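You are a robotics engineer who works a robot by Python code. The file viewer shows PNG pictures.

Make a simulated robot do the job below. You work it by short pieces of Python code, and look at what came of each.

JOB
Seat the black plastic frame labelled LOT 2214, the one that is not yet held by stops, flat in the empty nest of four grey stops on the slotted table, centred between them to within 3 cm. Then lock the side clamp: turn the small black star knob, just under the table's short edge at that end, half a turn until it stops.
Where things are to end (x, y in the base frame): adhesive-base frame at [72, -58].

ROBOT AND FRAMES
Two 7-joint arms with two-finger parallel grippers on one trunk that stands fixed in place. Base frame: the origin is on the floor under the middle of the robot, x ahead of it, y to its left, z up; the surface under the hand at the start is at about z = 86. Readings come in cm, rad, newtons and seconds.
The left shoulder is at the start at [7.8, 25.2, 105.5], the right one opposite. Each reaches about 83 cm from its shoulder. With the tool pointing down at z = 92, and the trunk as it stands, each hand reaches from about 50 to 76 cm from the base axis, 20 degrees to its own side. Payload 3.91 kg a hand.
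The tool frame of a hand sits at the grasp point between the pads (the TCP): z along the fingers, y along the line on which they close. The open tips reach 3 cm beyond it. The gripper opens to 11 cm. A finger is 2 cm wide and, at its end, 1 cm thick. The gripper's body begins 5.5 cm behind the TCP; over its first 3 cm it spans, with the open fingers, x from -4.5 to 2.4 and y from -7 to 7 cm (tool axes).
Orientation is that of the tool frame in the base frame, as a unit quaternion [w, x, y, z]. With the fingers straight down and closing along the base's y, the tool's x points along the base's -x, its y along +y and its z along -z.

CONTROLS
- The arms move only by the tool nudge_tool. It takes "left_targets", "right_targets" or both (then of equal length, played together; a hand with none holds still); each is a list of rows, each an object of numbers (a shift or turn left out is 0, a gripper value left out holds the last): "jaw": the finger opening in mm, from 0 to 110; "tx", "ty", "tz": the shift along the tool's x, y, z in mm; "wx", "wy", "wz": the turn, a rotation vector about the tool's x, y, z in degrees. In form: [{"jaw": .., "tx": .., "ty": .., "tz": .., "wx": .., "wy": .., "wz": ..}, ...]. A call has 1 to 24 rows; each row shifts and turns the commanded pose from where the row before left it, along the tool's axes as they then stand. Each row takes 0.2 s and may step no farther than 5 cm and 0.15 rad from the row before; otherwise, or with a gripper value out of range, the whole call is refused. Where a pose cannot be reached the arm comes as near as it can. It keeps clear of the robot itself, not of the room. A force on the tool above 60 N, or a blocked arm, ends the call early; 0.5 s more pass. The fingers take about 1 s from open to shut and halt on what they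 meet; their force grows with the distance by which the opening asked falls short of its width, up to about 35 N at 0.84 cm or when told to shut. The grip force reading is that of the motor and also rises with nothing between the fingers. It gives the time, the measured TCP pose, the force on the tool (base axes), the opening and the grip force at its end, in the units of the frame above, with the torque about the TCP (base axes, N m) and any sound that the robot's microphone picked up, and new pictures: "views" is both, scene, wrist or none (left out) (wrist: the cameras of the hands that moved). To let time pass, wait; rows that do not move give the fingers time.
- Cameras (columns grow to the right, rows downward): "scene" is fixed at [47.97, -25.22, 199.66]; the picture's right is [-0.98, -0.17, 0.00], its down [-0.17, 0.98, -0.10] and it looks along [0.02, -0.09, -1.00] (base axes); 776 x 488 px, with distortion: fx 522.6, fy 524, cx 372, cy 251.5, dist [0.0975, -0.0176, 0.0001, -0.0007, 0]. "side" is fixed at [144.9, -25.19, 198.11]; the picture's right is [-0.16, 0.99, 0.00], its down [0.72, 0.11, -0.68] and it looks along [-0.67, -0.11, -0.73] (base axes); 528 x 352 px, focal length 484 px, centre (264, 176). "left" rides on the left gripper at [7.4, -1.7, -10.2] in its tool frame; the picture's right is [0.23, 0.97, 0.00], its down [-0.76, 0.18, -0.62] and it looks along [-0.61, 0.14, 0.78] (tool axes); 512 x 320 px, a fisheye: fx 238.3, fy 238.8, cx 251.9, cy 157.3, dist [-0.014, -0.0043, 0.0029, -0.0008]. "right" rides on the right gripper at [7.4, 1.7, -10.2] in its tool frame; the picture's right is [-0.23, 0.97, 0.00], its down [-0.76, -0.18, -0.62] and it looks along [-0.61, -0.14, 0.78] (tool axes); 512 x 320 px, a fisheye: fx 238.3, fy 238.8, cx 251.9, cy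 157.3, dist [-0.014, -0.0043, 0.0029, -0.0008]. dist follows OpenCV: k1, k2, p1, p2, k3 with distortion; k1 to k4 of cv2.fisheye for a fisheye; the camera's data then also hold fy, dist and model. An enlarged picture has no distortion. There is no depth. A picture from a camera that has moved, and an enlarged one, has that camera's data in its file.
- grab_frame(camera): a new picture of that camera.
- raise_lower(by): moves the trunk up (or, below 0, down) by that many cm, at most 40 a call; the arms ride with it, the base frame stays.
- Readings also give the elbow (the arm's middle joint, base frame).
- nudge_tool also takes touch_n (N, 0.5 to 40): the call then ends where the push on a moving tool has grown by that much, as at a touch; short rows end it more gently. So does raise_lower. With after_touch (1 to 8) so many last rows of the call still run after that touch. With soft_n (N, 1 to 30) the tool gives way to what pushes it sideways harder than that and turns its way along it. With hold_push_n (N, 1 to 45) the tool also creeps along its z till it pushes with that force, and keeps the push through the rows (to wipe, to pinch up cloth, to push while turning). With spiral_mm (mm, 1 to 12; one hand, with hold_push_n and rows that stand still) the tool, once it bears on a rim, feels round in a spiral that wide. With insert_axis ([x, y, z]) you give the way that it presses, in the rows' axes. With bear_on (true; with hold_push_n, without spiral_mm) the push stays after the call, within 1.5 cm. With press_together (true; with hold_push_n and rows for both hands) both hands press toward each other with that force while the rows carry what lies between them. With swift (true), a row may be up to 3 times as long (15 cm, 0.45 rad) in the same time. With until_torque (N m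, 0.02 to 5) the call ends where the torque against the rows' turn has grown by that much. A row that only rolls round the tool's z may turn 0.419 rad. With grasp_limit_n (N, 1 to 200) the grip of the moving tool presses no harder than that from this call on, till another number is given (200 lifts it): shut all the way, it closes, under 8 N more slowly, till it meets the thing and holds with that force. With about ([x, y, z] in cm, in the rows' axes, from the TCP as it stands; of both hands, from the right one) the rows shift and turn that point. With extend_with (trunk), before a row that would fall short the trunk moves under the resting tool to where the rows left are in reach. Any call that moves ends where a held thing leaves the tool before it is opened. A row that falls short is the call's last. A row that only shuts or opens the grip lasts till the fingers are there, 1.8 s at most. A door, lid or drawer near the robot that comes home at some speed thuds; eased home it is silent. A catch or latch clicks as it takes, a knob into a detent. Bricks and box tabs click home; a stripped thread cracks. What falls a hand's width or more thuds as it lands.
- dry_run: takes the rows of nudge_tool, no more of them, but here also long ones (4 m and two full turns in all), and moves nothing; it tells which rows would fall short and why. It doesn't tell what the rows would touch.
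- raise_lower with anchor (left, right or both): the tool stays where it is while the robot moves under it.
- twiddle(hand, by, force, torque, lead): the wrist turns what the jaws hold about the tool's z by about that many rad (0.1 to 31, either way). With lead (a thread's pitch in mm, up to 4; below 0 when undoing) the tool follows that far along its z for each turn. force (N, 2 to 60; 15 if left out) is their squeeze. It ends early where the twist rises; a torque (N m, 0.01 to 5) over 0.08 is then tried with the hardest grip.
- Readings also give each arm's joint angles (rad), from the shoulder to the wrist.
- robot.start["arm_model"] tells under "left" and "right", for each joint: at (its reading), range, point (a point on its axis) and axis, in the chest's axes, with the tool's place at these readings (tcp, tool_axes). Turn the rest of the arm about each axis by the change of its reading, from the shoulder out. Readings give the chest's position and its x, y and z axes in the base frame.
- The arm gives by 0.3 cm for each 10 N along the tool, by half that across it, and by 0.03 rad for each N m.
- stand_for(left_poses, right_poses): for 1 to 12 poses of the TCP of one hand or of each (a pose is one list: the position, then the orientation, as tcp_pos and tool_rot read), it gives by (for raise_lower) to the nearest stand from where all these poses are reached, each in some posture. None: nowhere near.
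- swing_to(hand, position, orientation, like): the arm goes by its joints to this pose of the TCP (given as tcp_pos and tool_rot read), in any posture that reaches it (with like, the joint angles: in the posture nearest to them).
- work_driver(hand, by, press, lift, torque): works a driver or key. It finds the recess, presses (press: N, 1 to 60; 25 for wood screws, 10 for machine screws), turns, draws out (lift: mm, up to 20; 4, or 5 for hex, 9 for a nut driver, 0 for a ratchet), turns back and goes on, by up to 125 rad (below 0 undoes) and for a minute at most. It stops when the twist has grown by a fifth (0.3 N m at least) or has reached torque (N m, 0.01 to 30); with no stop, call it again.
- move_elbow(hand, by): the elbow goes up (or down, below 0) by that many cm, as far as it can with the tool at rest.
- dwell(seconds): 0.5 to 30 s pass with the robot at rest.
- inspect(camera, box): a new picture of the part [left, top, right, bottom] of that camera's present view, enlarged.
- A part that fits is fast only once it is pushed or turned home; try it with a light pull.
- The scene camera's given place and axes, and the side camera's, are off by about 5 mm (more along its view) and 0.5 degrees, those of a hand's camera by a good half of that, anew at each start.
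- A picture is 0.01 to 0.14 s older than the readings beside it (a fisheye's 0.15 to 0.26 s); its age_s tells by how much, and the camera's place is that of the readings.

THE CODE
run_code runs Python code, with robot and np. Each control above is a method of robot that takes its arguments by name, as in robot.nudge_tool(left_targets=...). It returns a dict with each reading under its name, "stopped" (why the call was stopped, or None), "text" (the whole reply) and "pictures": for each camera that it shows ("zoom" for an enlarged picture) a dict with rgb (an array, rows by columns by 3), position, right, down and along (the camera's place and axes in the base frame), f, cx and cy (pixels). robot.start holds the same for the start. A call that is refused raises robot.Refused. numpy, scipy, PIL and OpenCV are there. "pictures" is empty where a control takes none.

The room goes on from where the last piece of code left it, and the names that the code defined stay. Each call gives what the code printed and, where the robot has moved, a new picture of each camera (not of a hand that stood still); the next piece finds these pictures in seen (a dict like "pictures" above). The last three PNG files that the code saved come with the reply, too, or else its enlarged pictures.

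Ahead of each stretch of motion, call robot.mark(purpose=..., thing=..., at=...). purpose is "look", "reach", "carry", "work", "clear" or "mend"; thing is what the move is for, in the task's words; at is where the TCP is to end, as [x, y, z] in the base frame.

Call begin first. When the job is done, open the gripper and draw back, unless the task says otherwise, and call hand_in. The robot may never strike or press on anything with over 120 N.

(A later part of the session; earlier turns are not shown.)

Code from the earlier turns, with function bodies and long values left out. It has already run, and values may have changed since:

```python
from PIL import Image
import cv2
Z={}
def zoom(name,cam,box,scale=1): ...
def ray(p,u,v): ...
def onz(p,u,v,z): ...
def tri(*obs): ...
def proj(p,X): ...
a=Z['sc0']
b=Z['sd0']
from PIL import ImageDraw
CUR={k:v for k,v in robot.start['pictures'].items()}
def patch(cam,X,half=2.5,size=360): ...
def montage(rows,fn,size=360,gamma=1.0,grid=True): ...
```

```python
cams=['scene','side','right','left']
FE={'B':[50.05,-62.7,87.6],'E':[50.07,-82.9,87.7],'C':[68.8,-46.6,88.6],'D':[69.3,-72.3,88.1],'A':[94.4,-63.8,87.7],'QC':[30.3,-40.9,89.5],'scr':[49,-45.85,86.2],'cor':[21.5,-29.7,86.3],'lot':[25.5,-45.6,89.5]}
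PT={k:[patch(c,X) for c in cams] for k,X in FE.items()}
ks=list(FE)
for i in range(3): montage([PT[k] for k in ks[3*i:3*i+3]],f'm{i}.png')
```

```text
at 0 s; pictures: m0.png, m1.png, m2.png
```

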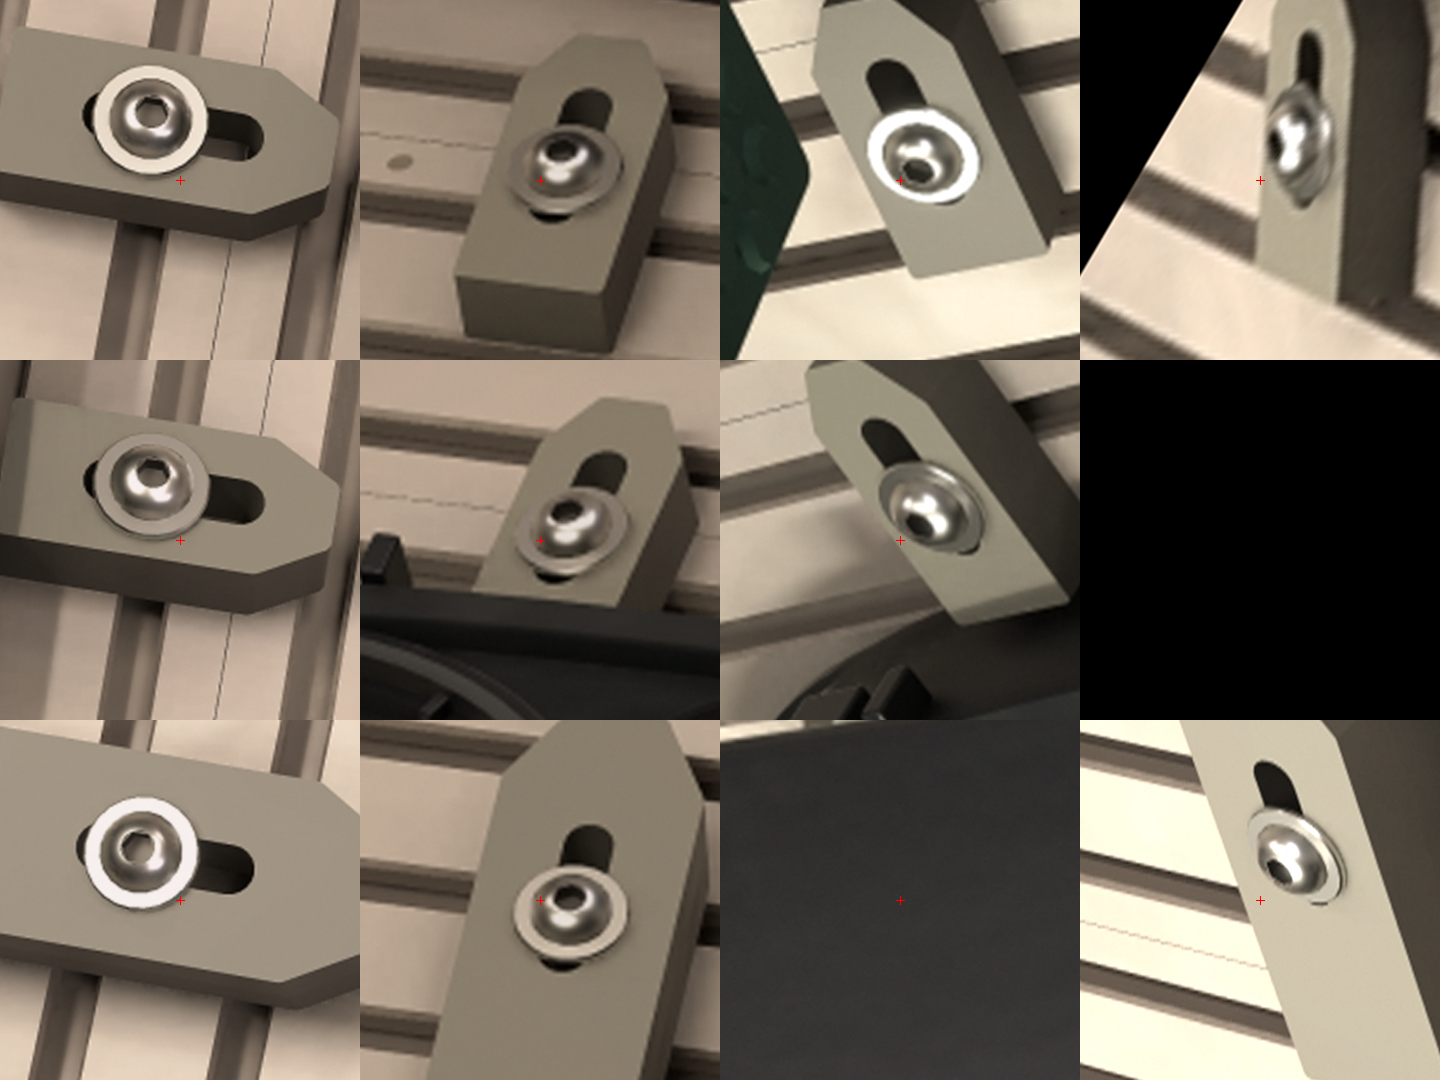

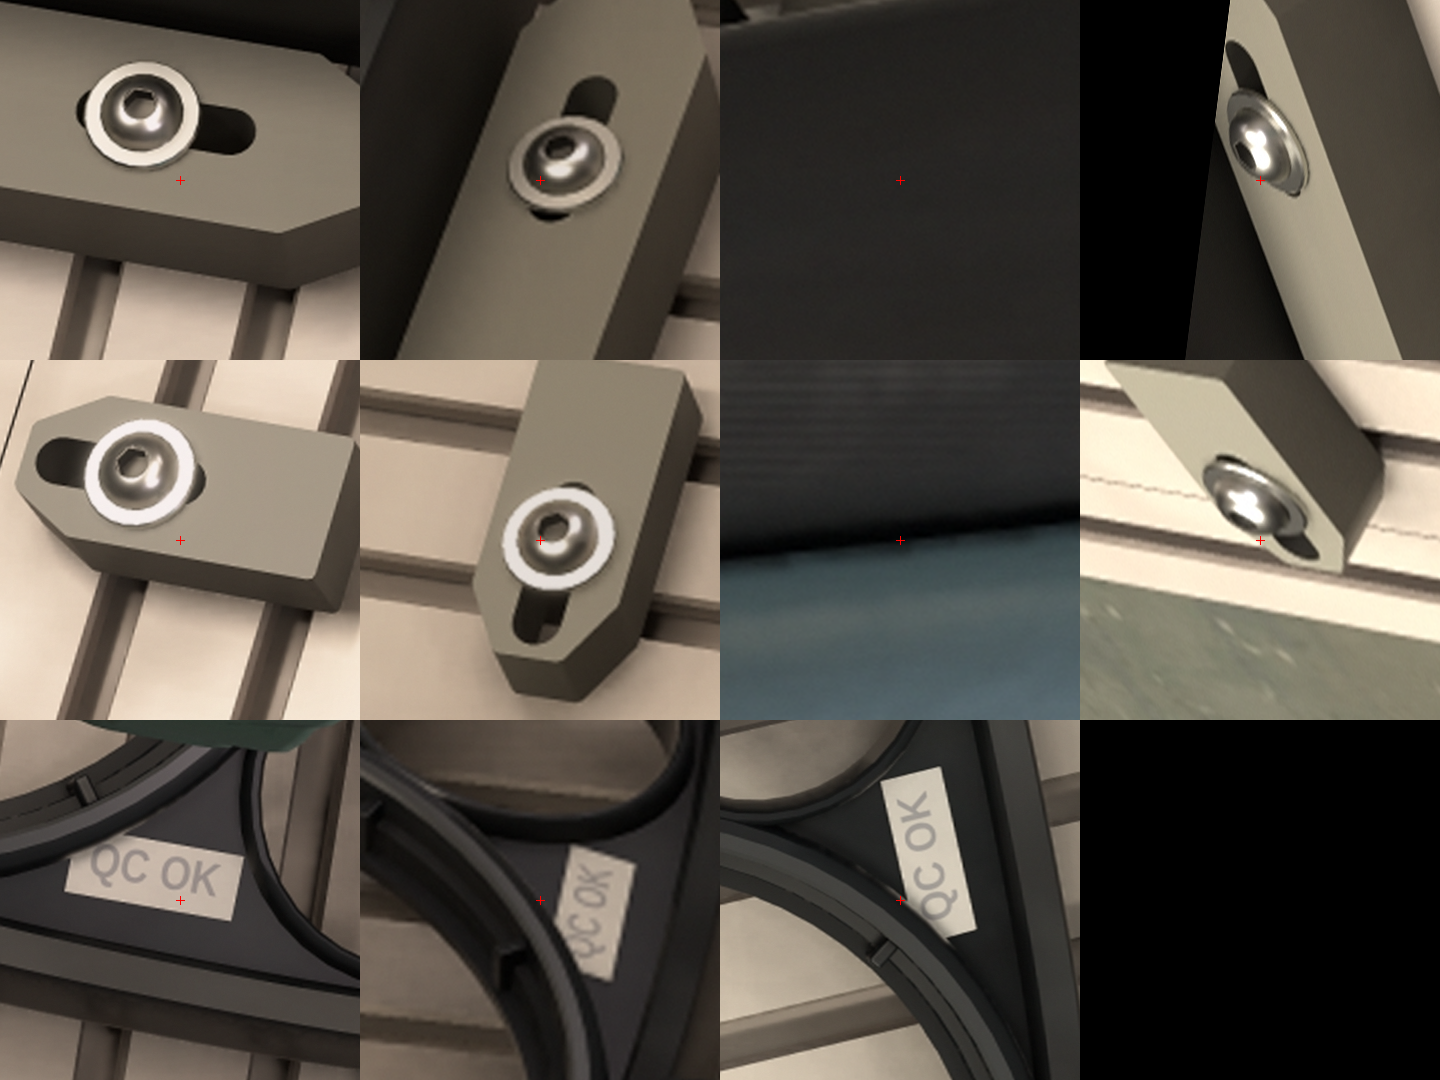

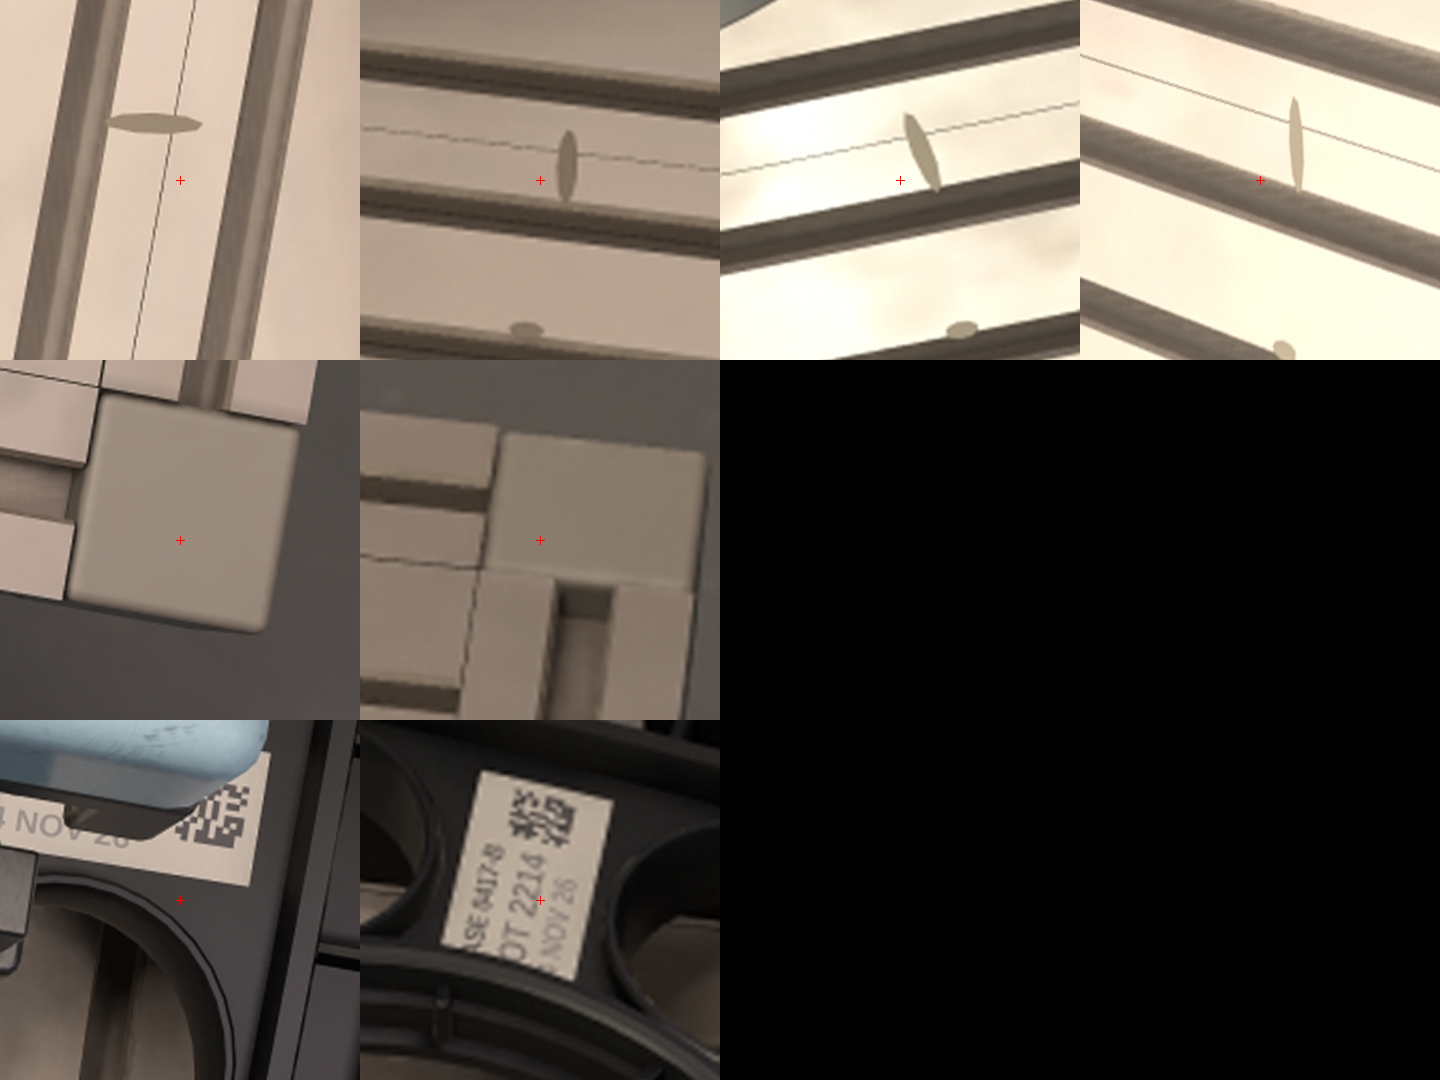

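```python
from scipy.optimize import least_squares
from scipy.spatial.transform import Rotation as Rot
OBS=[]
def ob(name,key,row,pts):
    for j,pt in enumerate(pts):
        if pt is None: continue
        OBS.append((name,PT[key][j],pt[0]-360*j,pt[1]-360*row,1.0))
ob('B','B',0,[(152,109),(561,150),(917,171),(1276,143)])
ob('E','E',1,[(153,471),(565,511),(918,524),None])
ob('C','C',2,[(137,847),(569,896),None,(1277,872)])
ob('D','D',0,[(140,103),(559,150),None,(1244,156)])
ob('A','A',1,[(132,461),(553,528),None,(1240,520)])
ob('QC1','QC',2,[(232,920),(636,864),(941,767),None])
ob('QC2','QC',2,[(65,890),(613,982),(976,929),None])
ob('QC3','QC',2,[(244,857),(571,844),(881,781),None])
ob('scr','scr',0,[(154,123),(567,166),(922,152),(1297,144)])
ob('spot','scr',0,[None,(526,329),(962,329),(1284,349)])
ob('cor','cor',1,[(102,388),(480,568),None,None])
ob('lot1','lot',2,[(249,886),(614,801),None,None])
ob('lot2','lot',2,[(271,753),(482,770),None,None])
for n,c in [('knob_sc','scene'),('knob_sd','side'),('r2','right'),('r1','right'),('s1','scene'),('s2','scene'),('s3','side'),('sd1','side'),('sd0','side'),('sc0','scene'),('lab','side'),('l1','left')]: Z[n]['cam']=c
OBS+=[('lot1',Z['r2'],277/2,167/2,2),('lot2',Z['r2'],212/2,188/2,2)]
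OBS+=[('sw1',Z['knob_sc'],287,156,1),('sw1',Z['knob_sd'],307/2,421/2,1),('sw2',Z['knob_sc'],421,179,1),('sw2',Z['knob_sd'],331/2,250/2,1)]
def axes(cam_p): return np.stack([cam_p['right'],cam_p['down'],cam_p['along']],1)
for name,q,u,v,w in OBS:
    if 'base' not in q: q['base']=axes(CUR[q['cam']])
def cray(q,u,v,par):
    o,d=ray(q,u,v); B=q.get('base'); 
    if B is None: B=axes(q)
    c=par[q['cam']]
    return o+B@c[:3], Rot.from_rotvec(B@c[3:]).apply(d)
def BA(OBS,extra=None):
    names=sorted({o[0] for o in OBS})
    X0=[tri(*[(q,u,v) for n,q,u,v,w in OBS if n==k])[0] if sum(o[0]==k for o in OBS)>1 else np.array(KNOWN[k]) for k in names]
    def f(x):
        par={c:x[6*i:6*i+6] for i,c in enumerate(cams)};X=dict(zip(names,x[24:].reshape(-1,3)));r=[]
        for n,q,u,v,w in OBS:
            o,d=cray(q,u,v,par);e=X[n]-o;r+=list((e-d*(e@d))/(0.03*w))
        for c in cams:
            s=1 if c in('scene','side') else .55
            r+=list(par[c][:3]/(np.array([.3,.3,.6])*s));r+=list(par[c][3:]/(np.radians(.3)*s))
        r+=[(X['A'][2]-X['B'][2])/.03,(X['E'][2]-X['B'][2])/.03,(X['C'][2]-X['D'][2])/.03,(X['cor'][2]-X['scr'][2])/.05,(X['scr'][2]-86)/.5]
        if extra: r+=extra(X)
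        return np.array(r)
    s=least_squares(f,np.r_[np.zeros(24),np.ravel(X0)],x_scale='jac')
    x=s.x;cov=np.linalg.inv(s.jac.T@s.jac)
    par={c:x[6*i:6*i+6] for i,c in enumerate(cams)};X=dict(zip(names,x[24:].reshape(-1,3)))
    sd=dict(zip(names,np.sqrt(np.diag(cov))[24:].reshape(-1,3)))
    print('cost',s.cost,len(s.fun))
    for c in cams: print(c,par[c][:3],np.degrees(par[c][3:]))
    for k in names: print(k,X[k],sd[k])
    return par,X
PAR,XF=BA(OBS)
def fix(p,cam=None):
    q=dict(p); cam=cam or p['cam']; B=p.get('base'); B=axes(p) if B is None else B; c=PAR[cam]; R=Rot.from_rotvec(B@c[3:])
    q['position']=p['position']+B@c[:3]
    for k in('right','down','along'): q[k]=R.apply(p[k])
    return q
tips={'Rp':[33.73,-45.36+5.5,111.01],'Rm':[33.73,-45.36-5.5,111.01],'Lp':[42.53,-7.61+5.5,107.51],'Lm':[42.53,-7.61-5.5,107.51]}
TP={k:[patch(c,X) for c in ['scene','side','right' if k[0]=='R' else 'left']] for k,X in tips.items()}
rows=[]
for k in TP:
    row=[]
    for q in TP[k]:
        if q is None: row.append(None); continue
        q['base']=axes(CUR[q['cam']]); g=fix(q); im=g['rgb'].copy()
        for dx in(-1,0,1):
            u,v=proj(g,np.array(tips[k])+[dx,0,0])[0]; cv2.circle(im,(int(u),int(v)),3,(255,255,0),-1)
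        g['rgb']=im; row.append(g)
    rows.append(row)
montage([list(r) for r in zip(*rows)],'tips.png',gamma=.7,grid=False)
```

```text
cost 9.57424547862711 161
scene [0.01 0.18 0.09] [-0.45  0.33  0.05]
side [-0.08  0.04  0.17] [-0.07 -0.02 -0.  ]
right [-0.05 -0.09 -0.05] [ 0.06 -0.23  0.06]
left [-0.02  0.14 -0.08] [ 0.21  0.18 -0.23]
A [ 94.32 -63.75  87.59] [0.25 0.19 0.21]
B [ 49.74 -62.6   87.57] [0.17 0.17 0.21]
C [ 68.69 -46.34  88.29] [0.18 0.14 0.2 ]
D [ 69.1  -72.14  88.28] [0.2 0.2 0.2]
E [ 49.69 -82.78  87.57] [0.18 0.23 0.21]
QC1 [ 28.54 -39.94  88.37] [0.16 0.14 0.22]
QC2 [ 30.93 -39.94  88.33] [0.15 0.14 0.21]
QC3 [ 28.53 -40.84  88.61] [0.16 0.14 0.22]
cor [ 22.02 -30.63  85.78] [0.17 0.14 0.22]
lot1 [ 23.76 -44.99  89.56] [0.16 0.15 0.22]
lot2 [ 23.79 -46.84  89.91] [0.16 0.15 0.22]
scr [ 48.65 -45.67  85.8 ] [0.16 0.14 0.21]
spot [ 51.67 -45.69  85.81] [0.16 0.14 0.21]
sw1 [ 82.36 -29.24  86.4 ] [0.21 0.14 0.21]
sw2 [ 79.35 -29.24  86.38] [0.2  0.14 0.21]
at 0 s; pictures: tips.png
```

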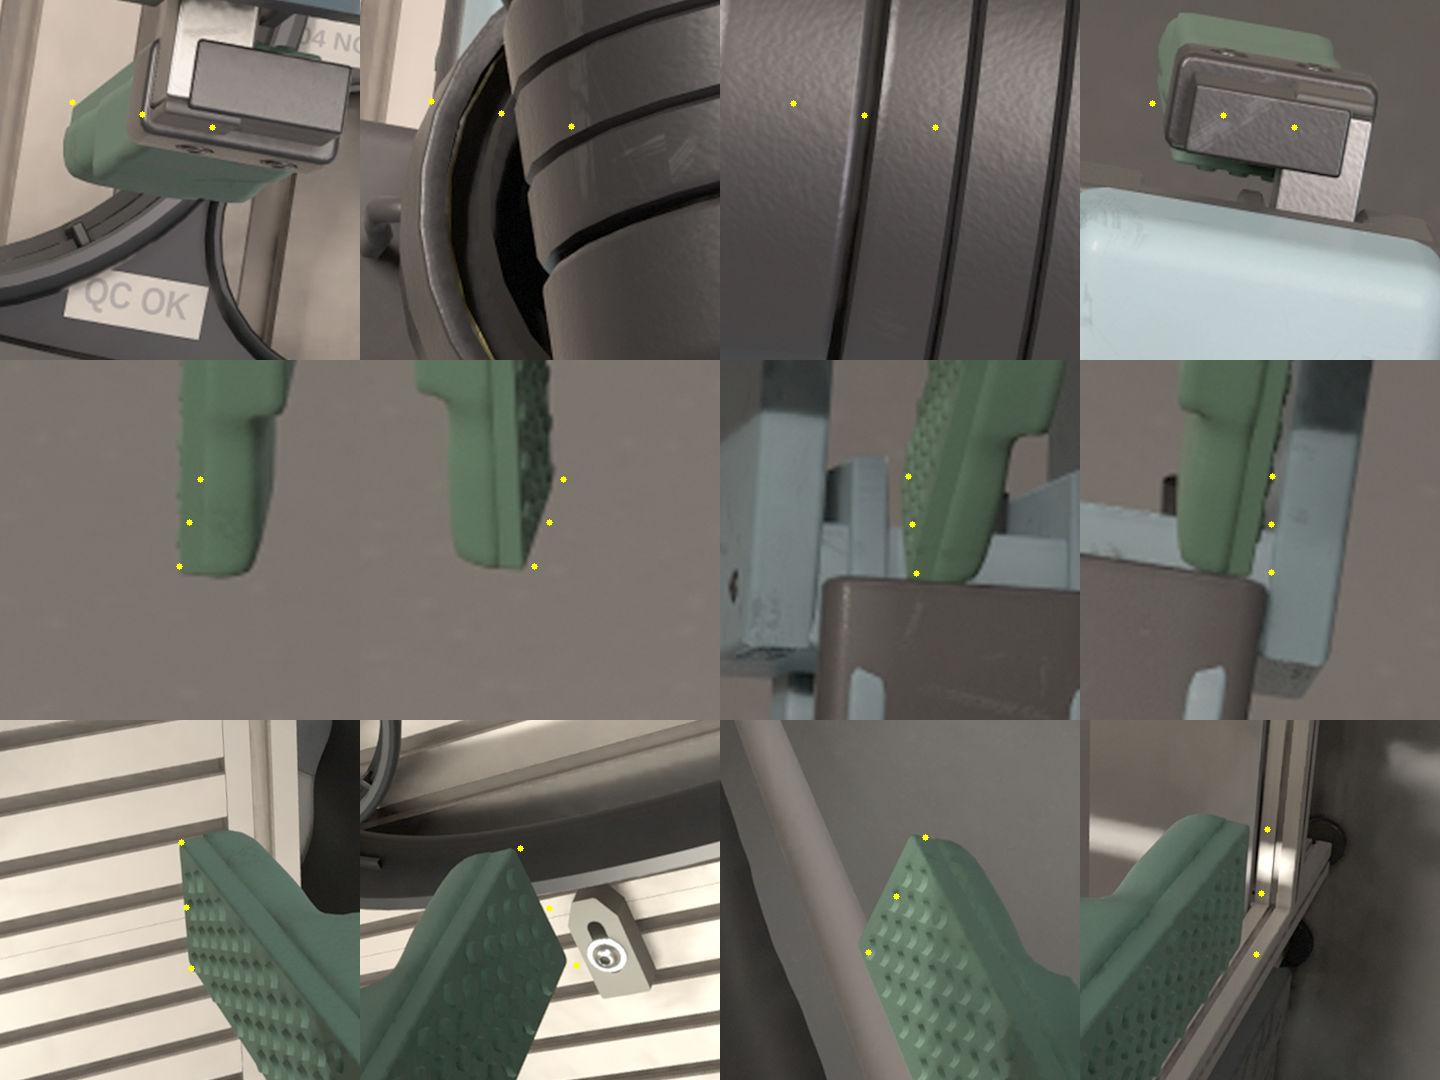

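```python
KNOWN={}
for k in tips:
    s=1 if k[1]=='p' else -1
    KNOWN[k+'+']=np.array(tips[k])+[1,.06*s,0]; KNOWN[k+'-']=np.array(tips[k])+[-1,.06*s,0]
O2=list(OBS)
for k,j,sg,u,v in [('Rp',1,'+',182,212),('Rm',1,'+',163,209),('Lm',1,'+',171,214),('Rp',2,'-',181,120),('Rp',2,'+',192,248),('Rm',2,'-',154,128),('Rm',2,'+',207,240),('Lp',2,'-',195,115),('Lp',2,'+',139,228),('Lm',2,'-',168,104),('Lm',2,'+',160,225)]:
    O2.append((k+sg,TP[k][j],u,v,1.5))
def extra(X):
    r=[]
    for k in KNOWN:
        if k in X: r+=list((X[k]-KNOWN[k])/.07)
    return r
PAR,XF=BA(O2,extra)
def zf(cam,box):
    p=robot.inspect(camera=cam,box=[int(round(b)) for b in box])['pictures']['zoom'];p['cam']=cam;return fix(p)
def ortho(p,x0,x1,y0,y1,z,s=20,gamma=.7,grid=5):
    # picture: right = +x, up = +y
    xs=x0+(np.arange(int((x1-x0)*s))+.5)/s; ys=y1-(np.arange(int((y1-y0)*s))+.5)/s
    XX,YY=np.meshgrid(xs,ys);P=np.stack([XX,YY,np.full_like(XX,z)],-1)
    m=proj(p,P.reshape(-1,3)).reshape(*XX.shape,2).astype(np.float32)-.5
    im=cv2.remap(p['rgb'],m[...,0],m[...,1],cv2.INTER_CUBIC);im=(255*(im/255.)**gamma).astype(np.uint8)
    if grid:
        for x in range(int(np.ceil(x0/grid)*grid),int(x1)+1,grid):
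            for y in range(int(np.ceil(y0/grid)*grid),int(y1)+1,grid):
                cv2.drawMarker(im,(int((x-x0)*s),int((y1-y)*s)),(255,0,0),cv2.MARKER_CROSS,6)
            cv2.putText(im,str(x),(int((x-x0)*s)-10,12),0,.45,(0,0,255))
        for y in range(int(np.ceil(y0/grid)*grid),int(y1)+1,grid): cv2.putText(im,str(y),(0,int((y1-y)*s)+4),0,.45,(0,0,255))
    return im
pn=zf('scene',[165,0,425,205])
Image.fromarray(ortho(pn,45,100,-92,-40,87.3,20)).save('o1.png')
Image.fromarray(ortho(fix(Z['s2']),15,50,-80,-34,90,24)).save('o2.png')
Image.fromarray(ortho(fix(Z['r1']),15,50,-80,-34,90,24)).save('o3.png')
```

```text
cost 12.512010725412678 218
scene [-0.01  0.23 -0.19] [-0.48  0.31  0.03]
side [ 0.01  0.04 -0.21] [-0.08 -0.02 -0.04]
right [ 0.01 -0.05 -0.14] [ 0.08 -0.2   0.05]
left [ 0.15  0.21 -0.12] [ 0.21  0.19 -0.25]
A [ 94.47 -63.69  87.59] [0.13 0.11 0.09]
B [ 49.78 -62.54  87.57] [0.07 0.07 0.08]
C [ 68.78 -46.24  88.29] [0.08 0.07 0.08]
D [ 69.19 -72.1   88.28] [0.1  0.1  0.09]
E [ 49.75 -82.77  87.57] [0.09 0.11 0.09]
Lm+ [ 43.51 -13.21 107.49] [0.05 0.05 0.05]
Lm- [ 41.53 -13.21 107.52] [0.05 0.05 0.07]
Lp+ [ 43.53  -2.06 107.51] [0.05 0.05 0.06]
Lp- [ 41.55  -2.05 107.52] [0.05 0.06 0.06]
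QC1 [ 28.52 -39.84  88.38] [0.06 0.05 0.09]
QC2 [ 30.92 -39.85  88.34] [0.06 0.05 0.09]
QC3 [ 28.52 -40.74  88.62] [0.06 0.05 0.09]
Rm+ [ 34.7  -50.96 110.98] [0.05 0.05 0.05]
Rm- [ 32.73 -50.92 111.01] [0.05 0.05 0.06]
Rp+ [ 34.76 -39.75 111.01] [0.05 0.04 0.05]
Rp- [ 32.72 -39.77 111.01] [0.05 0.05 0.07]
cor [ 21.98 -30.51  85.79] [0.07 0.06 0.09]
lot1 [ 23.74 -44.9   89.58] [0.07 0.06 0.1 ]
lot2 [ 23.76 -46.76  89.92] [0.07 0.06 0.1 ]
scr [ 48.68 -45.58  85.8 ] [0.06 0.06 0.08]
spot [ 51.71 -45.6   85.82] [0.06 0.06 0.08]
sw1 [ 82.47 -29.09  86.41] [0.1  0.08 0.1 ]
sw2 [ 79.45 -29.1   86.39] [0.1  0.07 0.1 ]
at 0 s; pictures: o1.png, o2.png, o3.png
```

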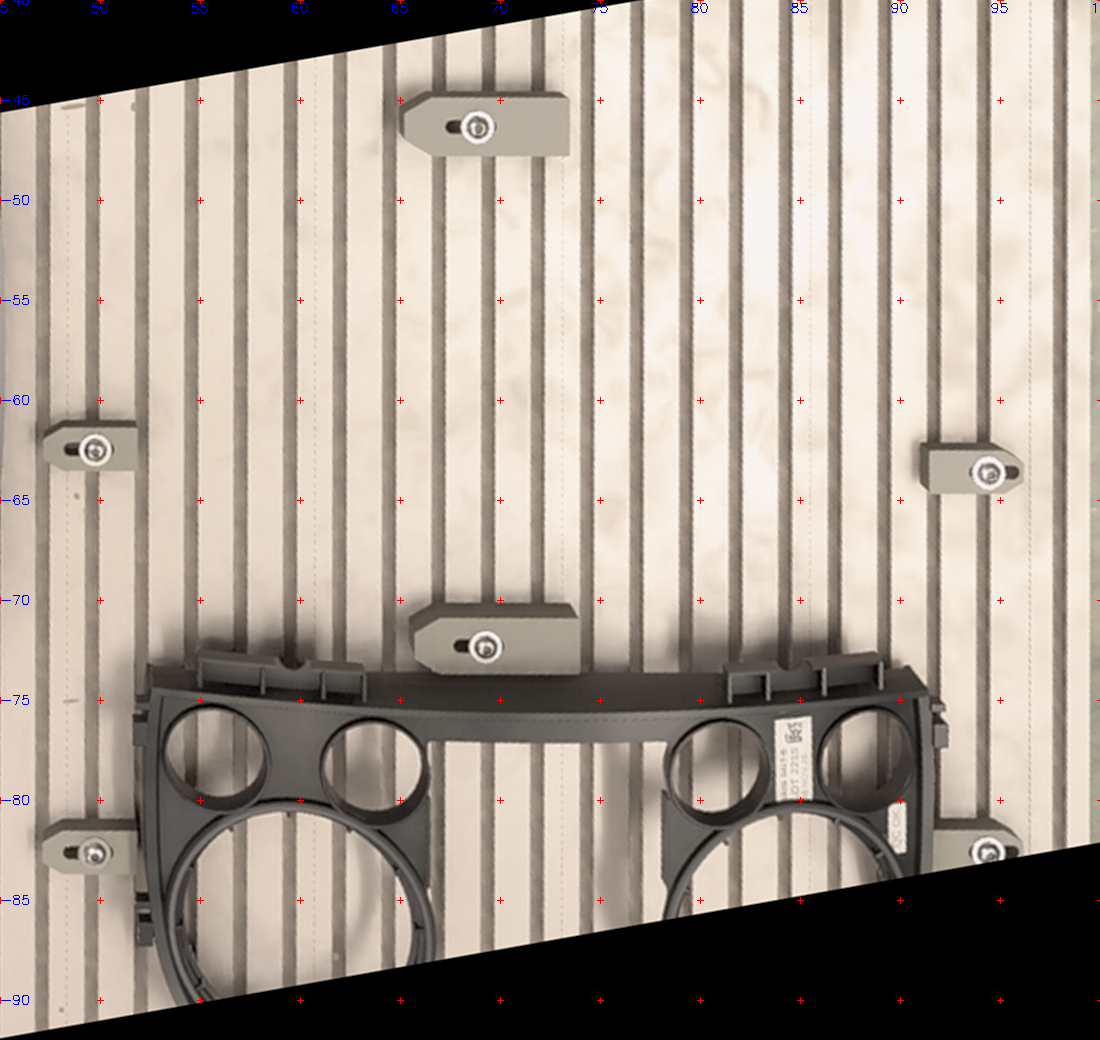

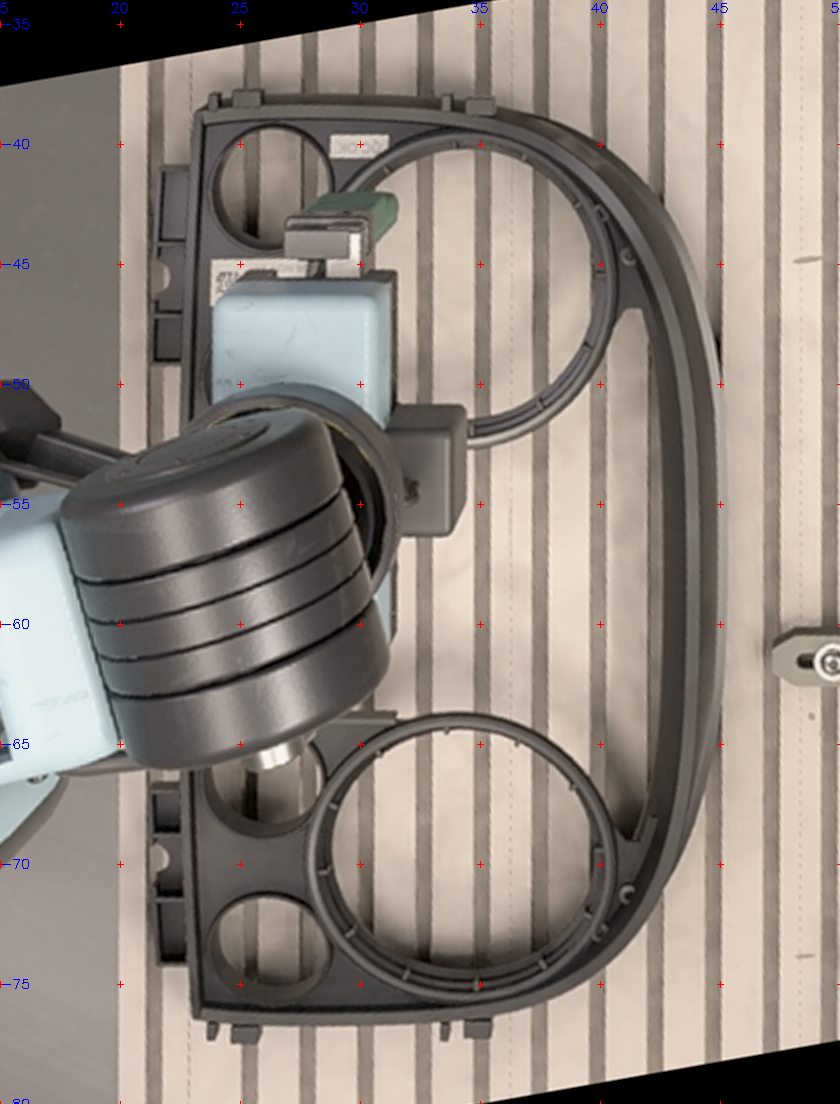

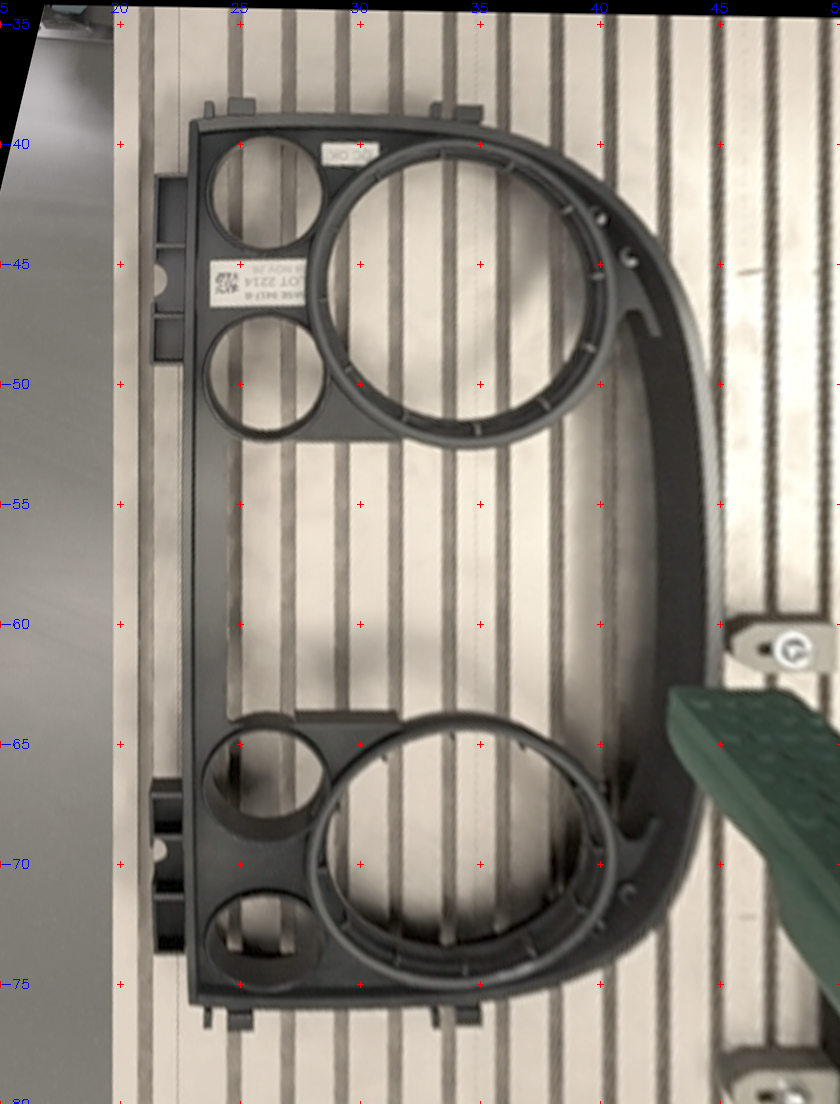

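```python
def q2R(q): return Rot.from_quat([q[1],q[2],q[3],q[0]]).as_matrix()
def R2q(R):
    x,y,z,w=Rot.from_matrix(R).as_quat(); return [float(w),float(x),float(y),float(z)]
def Rzy(z,y):
    z=np.array(z,float);z/=np.linalg.norm(z);y=np.array(y,float);y-=z*(y@z);y/=np.linalg.norm(y);return np.stack([np.cross(y,z),y,z],1)
def pose(p,R): return [float(t) for t in p]+R2q(R)
def rv(ax,deg): return Rot.from_rotvec(np.radians(deg)*np.array(ax,float)/np.linalg.norm(ax)).as_matrix()
def sf(hand,*ps):
    r=robot.stand_for(**{hand+'_poses':list(ps)}); return r['text']
for t in (0,10,20,30):
    s,c=np.sin(np.radians(t)),np.cos(np.radians(t))
    print(t,'place',sf('right',pose([71.6,-48.8,90.5],Rzy([s,0,-c],[0,1,0]))))
    print(t,'pick',sf('right',pose([23.7,-58,90.5],Rzy([0,s,-c],[-1,0,0]))))
for h in('left','right'):
    for y in([1,0,0],[0,0,1],[-1,0,0]):
        print(h,y,sf(h,pose([80.9,-24,83.8],Rzy([0,-1,0],y))))
    for x in (60,65,70,75,85,90): print(h,x,sf(h,pose([x,-24,83.8],Rzy([0,-1,0],[1,0,0]))))
```

```text
0 place by: None
0 pick by: 0.0
10 place by: None
10 pick by: 0.0
20 place by: None
20 pick by: 0.0
30 place by: -10.0
30 pick by: 0.0
left [1, 0, 0] by: None
left [0, 0, 1] by: None
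left [-1, 0, 0] by: None
left 60 by: -30.0
left 65 by: -30.0
left 70 by: None
left 75 by: None
left 85 by: None
left 90 by: None
right [1, 0, 0] by: None
right [0, 0, 1] by: None
right [-1, 0, 0] by: None
right 60 by: -20.0
right 65 by: -20.0
right 70 by: -20.0
right 75 by: None
right 85 by: None
right 90 by: None
at 0 s; pictures: scene, side
```

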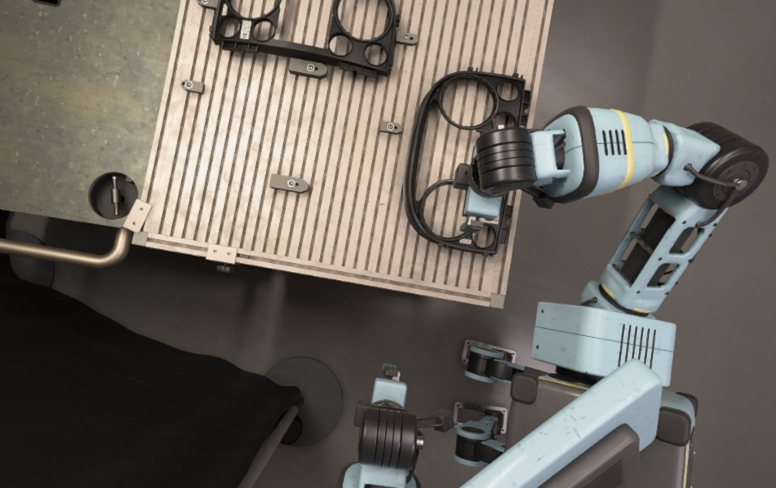

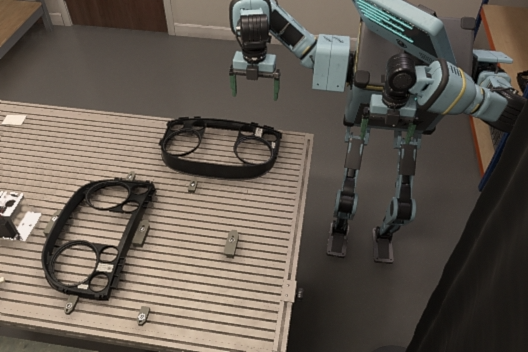

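```python
AM=robot.start['arm_model']
CH0=(np.array(robot.start['chest position']),np.array(robot.start['chest axes']).T)
def _rod(a,t):
    K=np.array([[0,-a[2],a[1]],[a[2],0,-a[0]],[-a[1],a[0],0]]);return np.eye(3)+np.sin(t)*K+(1-np.cos(t))*K@K
for h in AM:
    for k in('at','range','point','axis','tcp','tool_axes'): AM[h][k]=np.array(AM[h][k],float)
    AM[h]['axis']/=np.linalg.norm(AM[h]['axis'],axis=1)[:,None]
def fk(h,q,ch=CH0):
    m=AM[h];R=ch[1].copy();t=ch[0].copy();P=[];A=[]
    for i in range(7):
        p=m['point'][i];a=m['axis'][i];P.append(R@p+t);A.append(R@a)
        Ri=_rod(a,q[i]-m['at'][i]);t=t+R@(p-Ri@p);R=R@Ri
    return R@m['tcp']+t,R@m['tool_axes'].T,np.array(P),np.array(A)
q0=np.array(robot.start['right_joint angles'])
p,R,P,A=fk('right',q0);print(p,R,P,A,sep='\n')
for e in (0.035,.1,.2,.3,.4,.5,.7,1.0):
    q=q0.copy();q[3]=e;P=fk('right',q)[2];print(e,np.linalg.norm(P[5]-P[1]))
def ik(h,p,R,q,ch=CH0,n=100):
    m=AM[h];q=np.array(q,float)
    for i in range(n):
        t,Rt,P,A=fk(h,q,ch);e=np.r_[(p-t)/30,Rot.from_matrix(R@Rt.T).as_rotvec()]
        if np.linalg.norm(e)<1e-4: break
        J=np.r_[np.cross(A,t-P).T/30,A.T];dq=J.T@np.linalg.solve(J@J.T+2e-3*np.eye(6),e)
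        dq*=min(1,.3/np.abs(dq).max());q=np.clip(q+dq,m['range'][:,0]+.03,m['range'][:,1]-.03)
    return q,np.linalg.norm(e[:3])*30,np.linalg.norm(e[3:])
import time;t0=time.time()
for z in (110,95,80):
    print(z,[(x,sf('right',pose([x+19*.7071,-25.2,z-19*.7071],Rzy([1,0,-1],[0,1,0])))[4:]) for x in range(66,80)])
print(time.time()-t0)
```

```text
[ 33.84 -45.31 113.98]
[[-1. -0.  0.]
 [-0.  1.  0.]
 [-0.  0. -1.]]
[[  7.85 -18.19 105.44]
 [  7.85 -25.19 105.44]
 [  5.98 -33.1  111.24]
 [  4.41 -51.44 125.83]
 [ 14.01 -51.   129.46]
 [ 33.8  -45.32 132.98]
 [ 33.81 -45.32 127.48]]
[[ 0.   -1.    0.  ]
 [-0.95  0.   -0.31]
 [-0.19 -0.79  0.58]
 [-0.3   0.61  0.73]
 [ 0.95  0.27  0.17]
 [ 0.28 -0.96  0.  ]
 [ 0.    0.   -1.  ]]
0.035 64.09614090399162
0.1 64.22096192375909
0.2 64.28073182795495
0.3 64.18008231225278
0.4 63.91926639364073
0.5 63.49893945198927
0.7 62.18437554078116
1.0 59.05546806694183
110 [(66, '0.0'), (67, '0.0'), (68, '0.0'), (69, '-10.0'), (70, 'None'), (71, 'None'), (72, 'None'), (73, 'None'), (74, 'None'), (75, 'None'), (76, 'None'), (77, 'None'), (78, 'None'), (79, 'None')]
95 [(66, '-20.0'), (67, '-20.0'), (68, '-20.0'), (69, '-20.0'), (70, '-20.0'), (71, '-20.0'), (72, '-20.0'), (73, '-30.0'), (74, 'None'), (75, 'None'), (76, 'None'), (77, 'None'), (78, 'None'), (79, 'None')]
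80 [(66, '-30.0'), (67, '-30.0'), (68, '-30.0'), (69, '-30.0'), (70, '-30.0'), (71, '-30.0'), (72, '-30.0'), (73, '-30.0'), (74, '-30.0'), (75, '-30.0'), (76, '-30.0'), (77, 'None'), (78, 'None'), (79, 'None')]
2.607403516769409
at 0 s; pictures: scene, side
```

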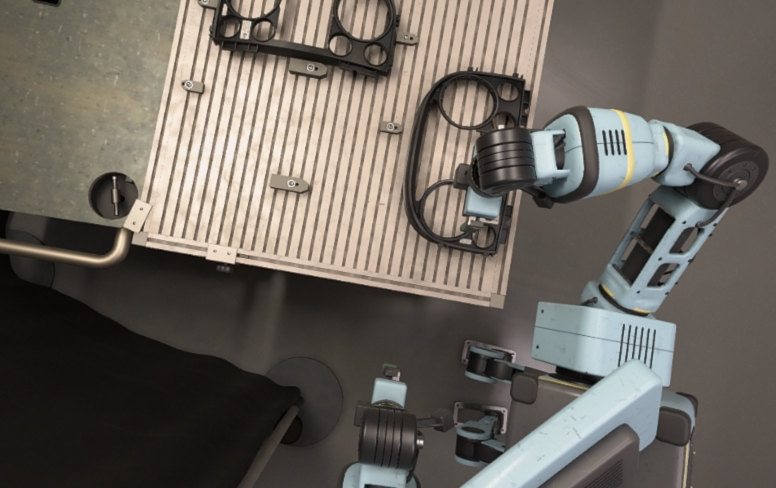

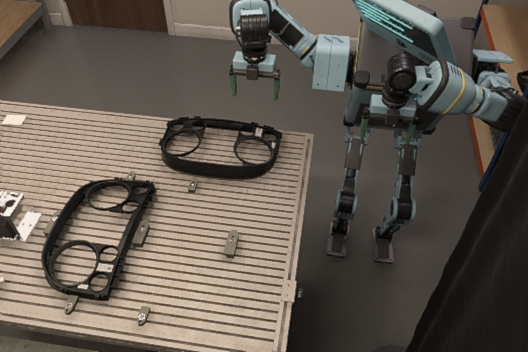

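```python
ST=dict(robot.start)
CMD={h:(np.array(ST[h+'_tcp_pos'],float),q2R(ST[h+'_tool_rot'])) for h in('left','right')}
def torows(start,wps):
    p0,R0=start;rows=[]
    for w in wps:
        p,R=np.array(w[0],float),w[1]
        t=R0.T@(p-p0)*10;r=np.degrees(Rot.from_matrix(R0.T@R).as_rotvec())
        d=dict(tx=float(t[0]),ty=float(t[1]),tz=float(t[2]),wx=float(r[0]),wy=float(r[1]),wz=float(r[2]))
        if len(w)>2 and w[2] is not None: d['jaw']=float(w[2])
        rows.append(d);p0,R0=p,R
    return rows
def dry(wps,h='right'):
    r=robot.dry_run(**{h+'_targets':torows(CMD[h],wps)});return r['text']
Rz90=rv([0,0,1],-90)
for sg in(1,-1):
  for t in (0,15,25,35):
    s,c=np.sin(np.radians(t)),np.cos(np.radians(t))
    Rp=Rzy([0,s,-c],[sg,0,0])
    print(sg,t,dry([([23.7,-58,100],Rp),([23.7,-58,90.5],Rp),([23.7,-58,100],Rp),([50,-50,100],rv([0,0,1],-45)@Rp),([71.6,-48.8,96],Rz90@Rp),([71.6,-48.8,90.5],Rz90@Rp)]))
```

```text
1 0 right hand would fall short: row 5, 6 (row 5: joint 2 at its end (1 is at the shoulder); short by 5.8 cm and 0.209 rad; no clear posture reaches the last pose from here; it does with the tool turned by [0.0, -0.524, 0.0] rad about the base axes; with extend_with the robot looks for a place from which the rows are in reach)
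1 15 right hand would fall short: row 5 (row 5: joint 2 at its end (1 is at the shoulder); short by 0.8 cm and 0.035 rad; another posture of the arm reaches the last pose; with extend_with the robot looks for a place from which the rows are in reach)
1 25 every row is in reach
1 35 every row is in reach
-1 0 right hand would fall short: row 5, 6 (row 5: the arm is stretched; short by 5.0 cm and 0.192 rad; no clear posture reaches the last pose from here; it does with the tool turned by [0.0, -0.524, 0.0] rad about the base axes; with extend_with the robot looks for a place from which the rows are in reach)
-1 15 every row is in reach
-1 25 every row is in reach
-1 35 every row is in reach
at 0 s; pictures: scene, side
```

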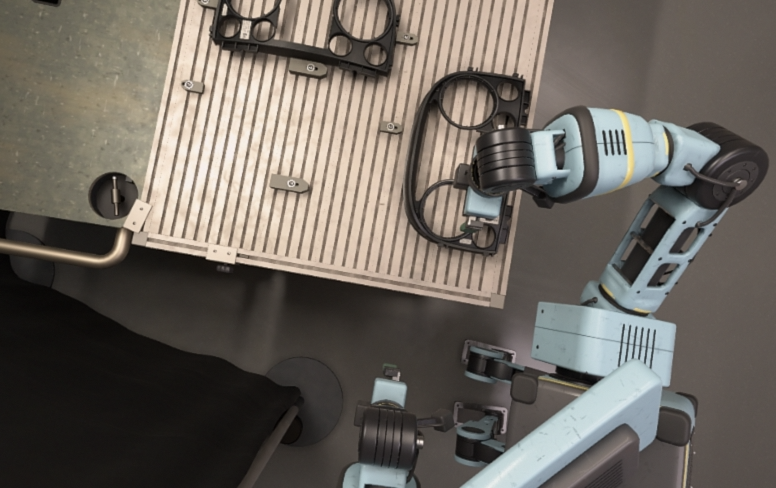

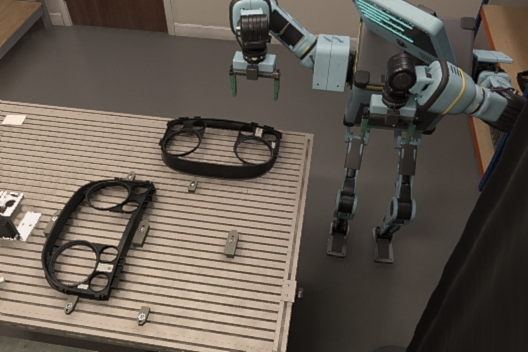

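```python
def fpatch(c,X,half,size):
    q=patch(c,X,half,size)
    if q is None: return None
    q['base']=axes(CUR[c]);return fix(q)
W1=[fpatch('side',[24,-58,90],9,720),fpatch('right',[26,-60,90],9,720)]
W2=[fpatch('side',[72,-75,89],9,720),fpatch('scene',[72,-75,89],9,720)]
montage([W1,W2],'w.png',720,gamma=.5)
W3=[fpatch('side',[89,-79,88],7,720),fpatch('scene',[89,-77,88],7,720)]
W4=[fpatch('side',[88,-90,88],7,720),fpatch('left',[38,-39,88],7,720)]
montage([W3,W4],'w2.png',720,gamma=.5)
```

```text
at 0 s; pictures: w.png, w2.png
```

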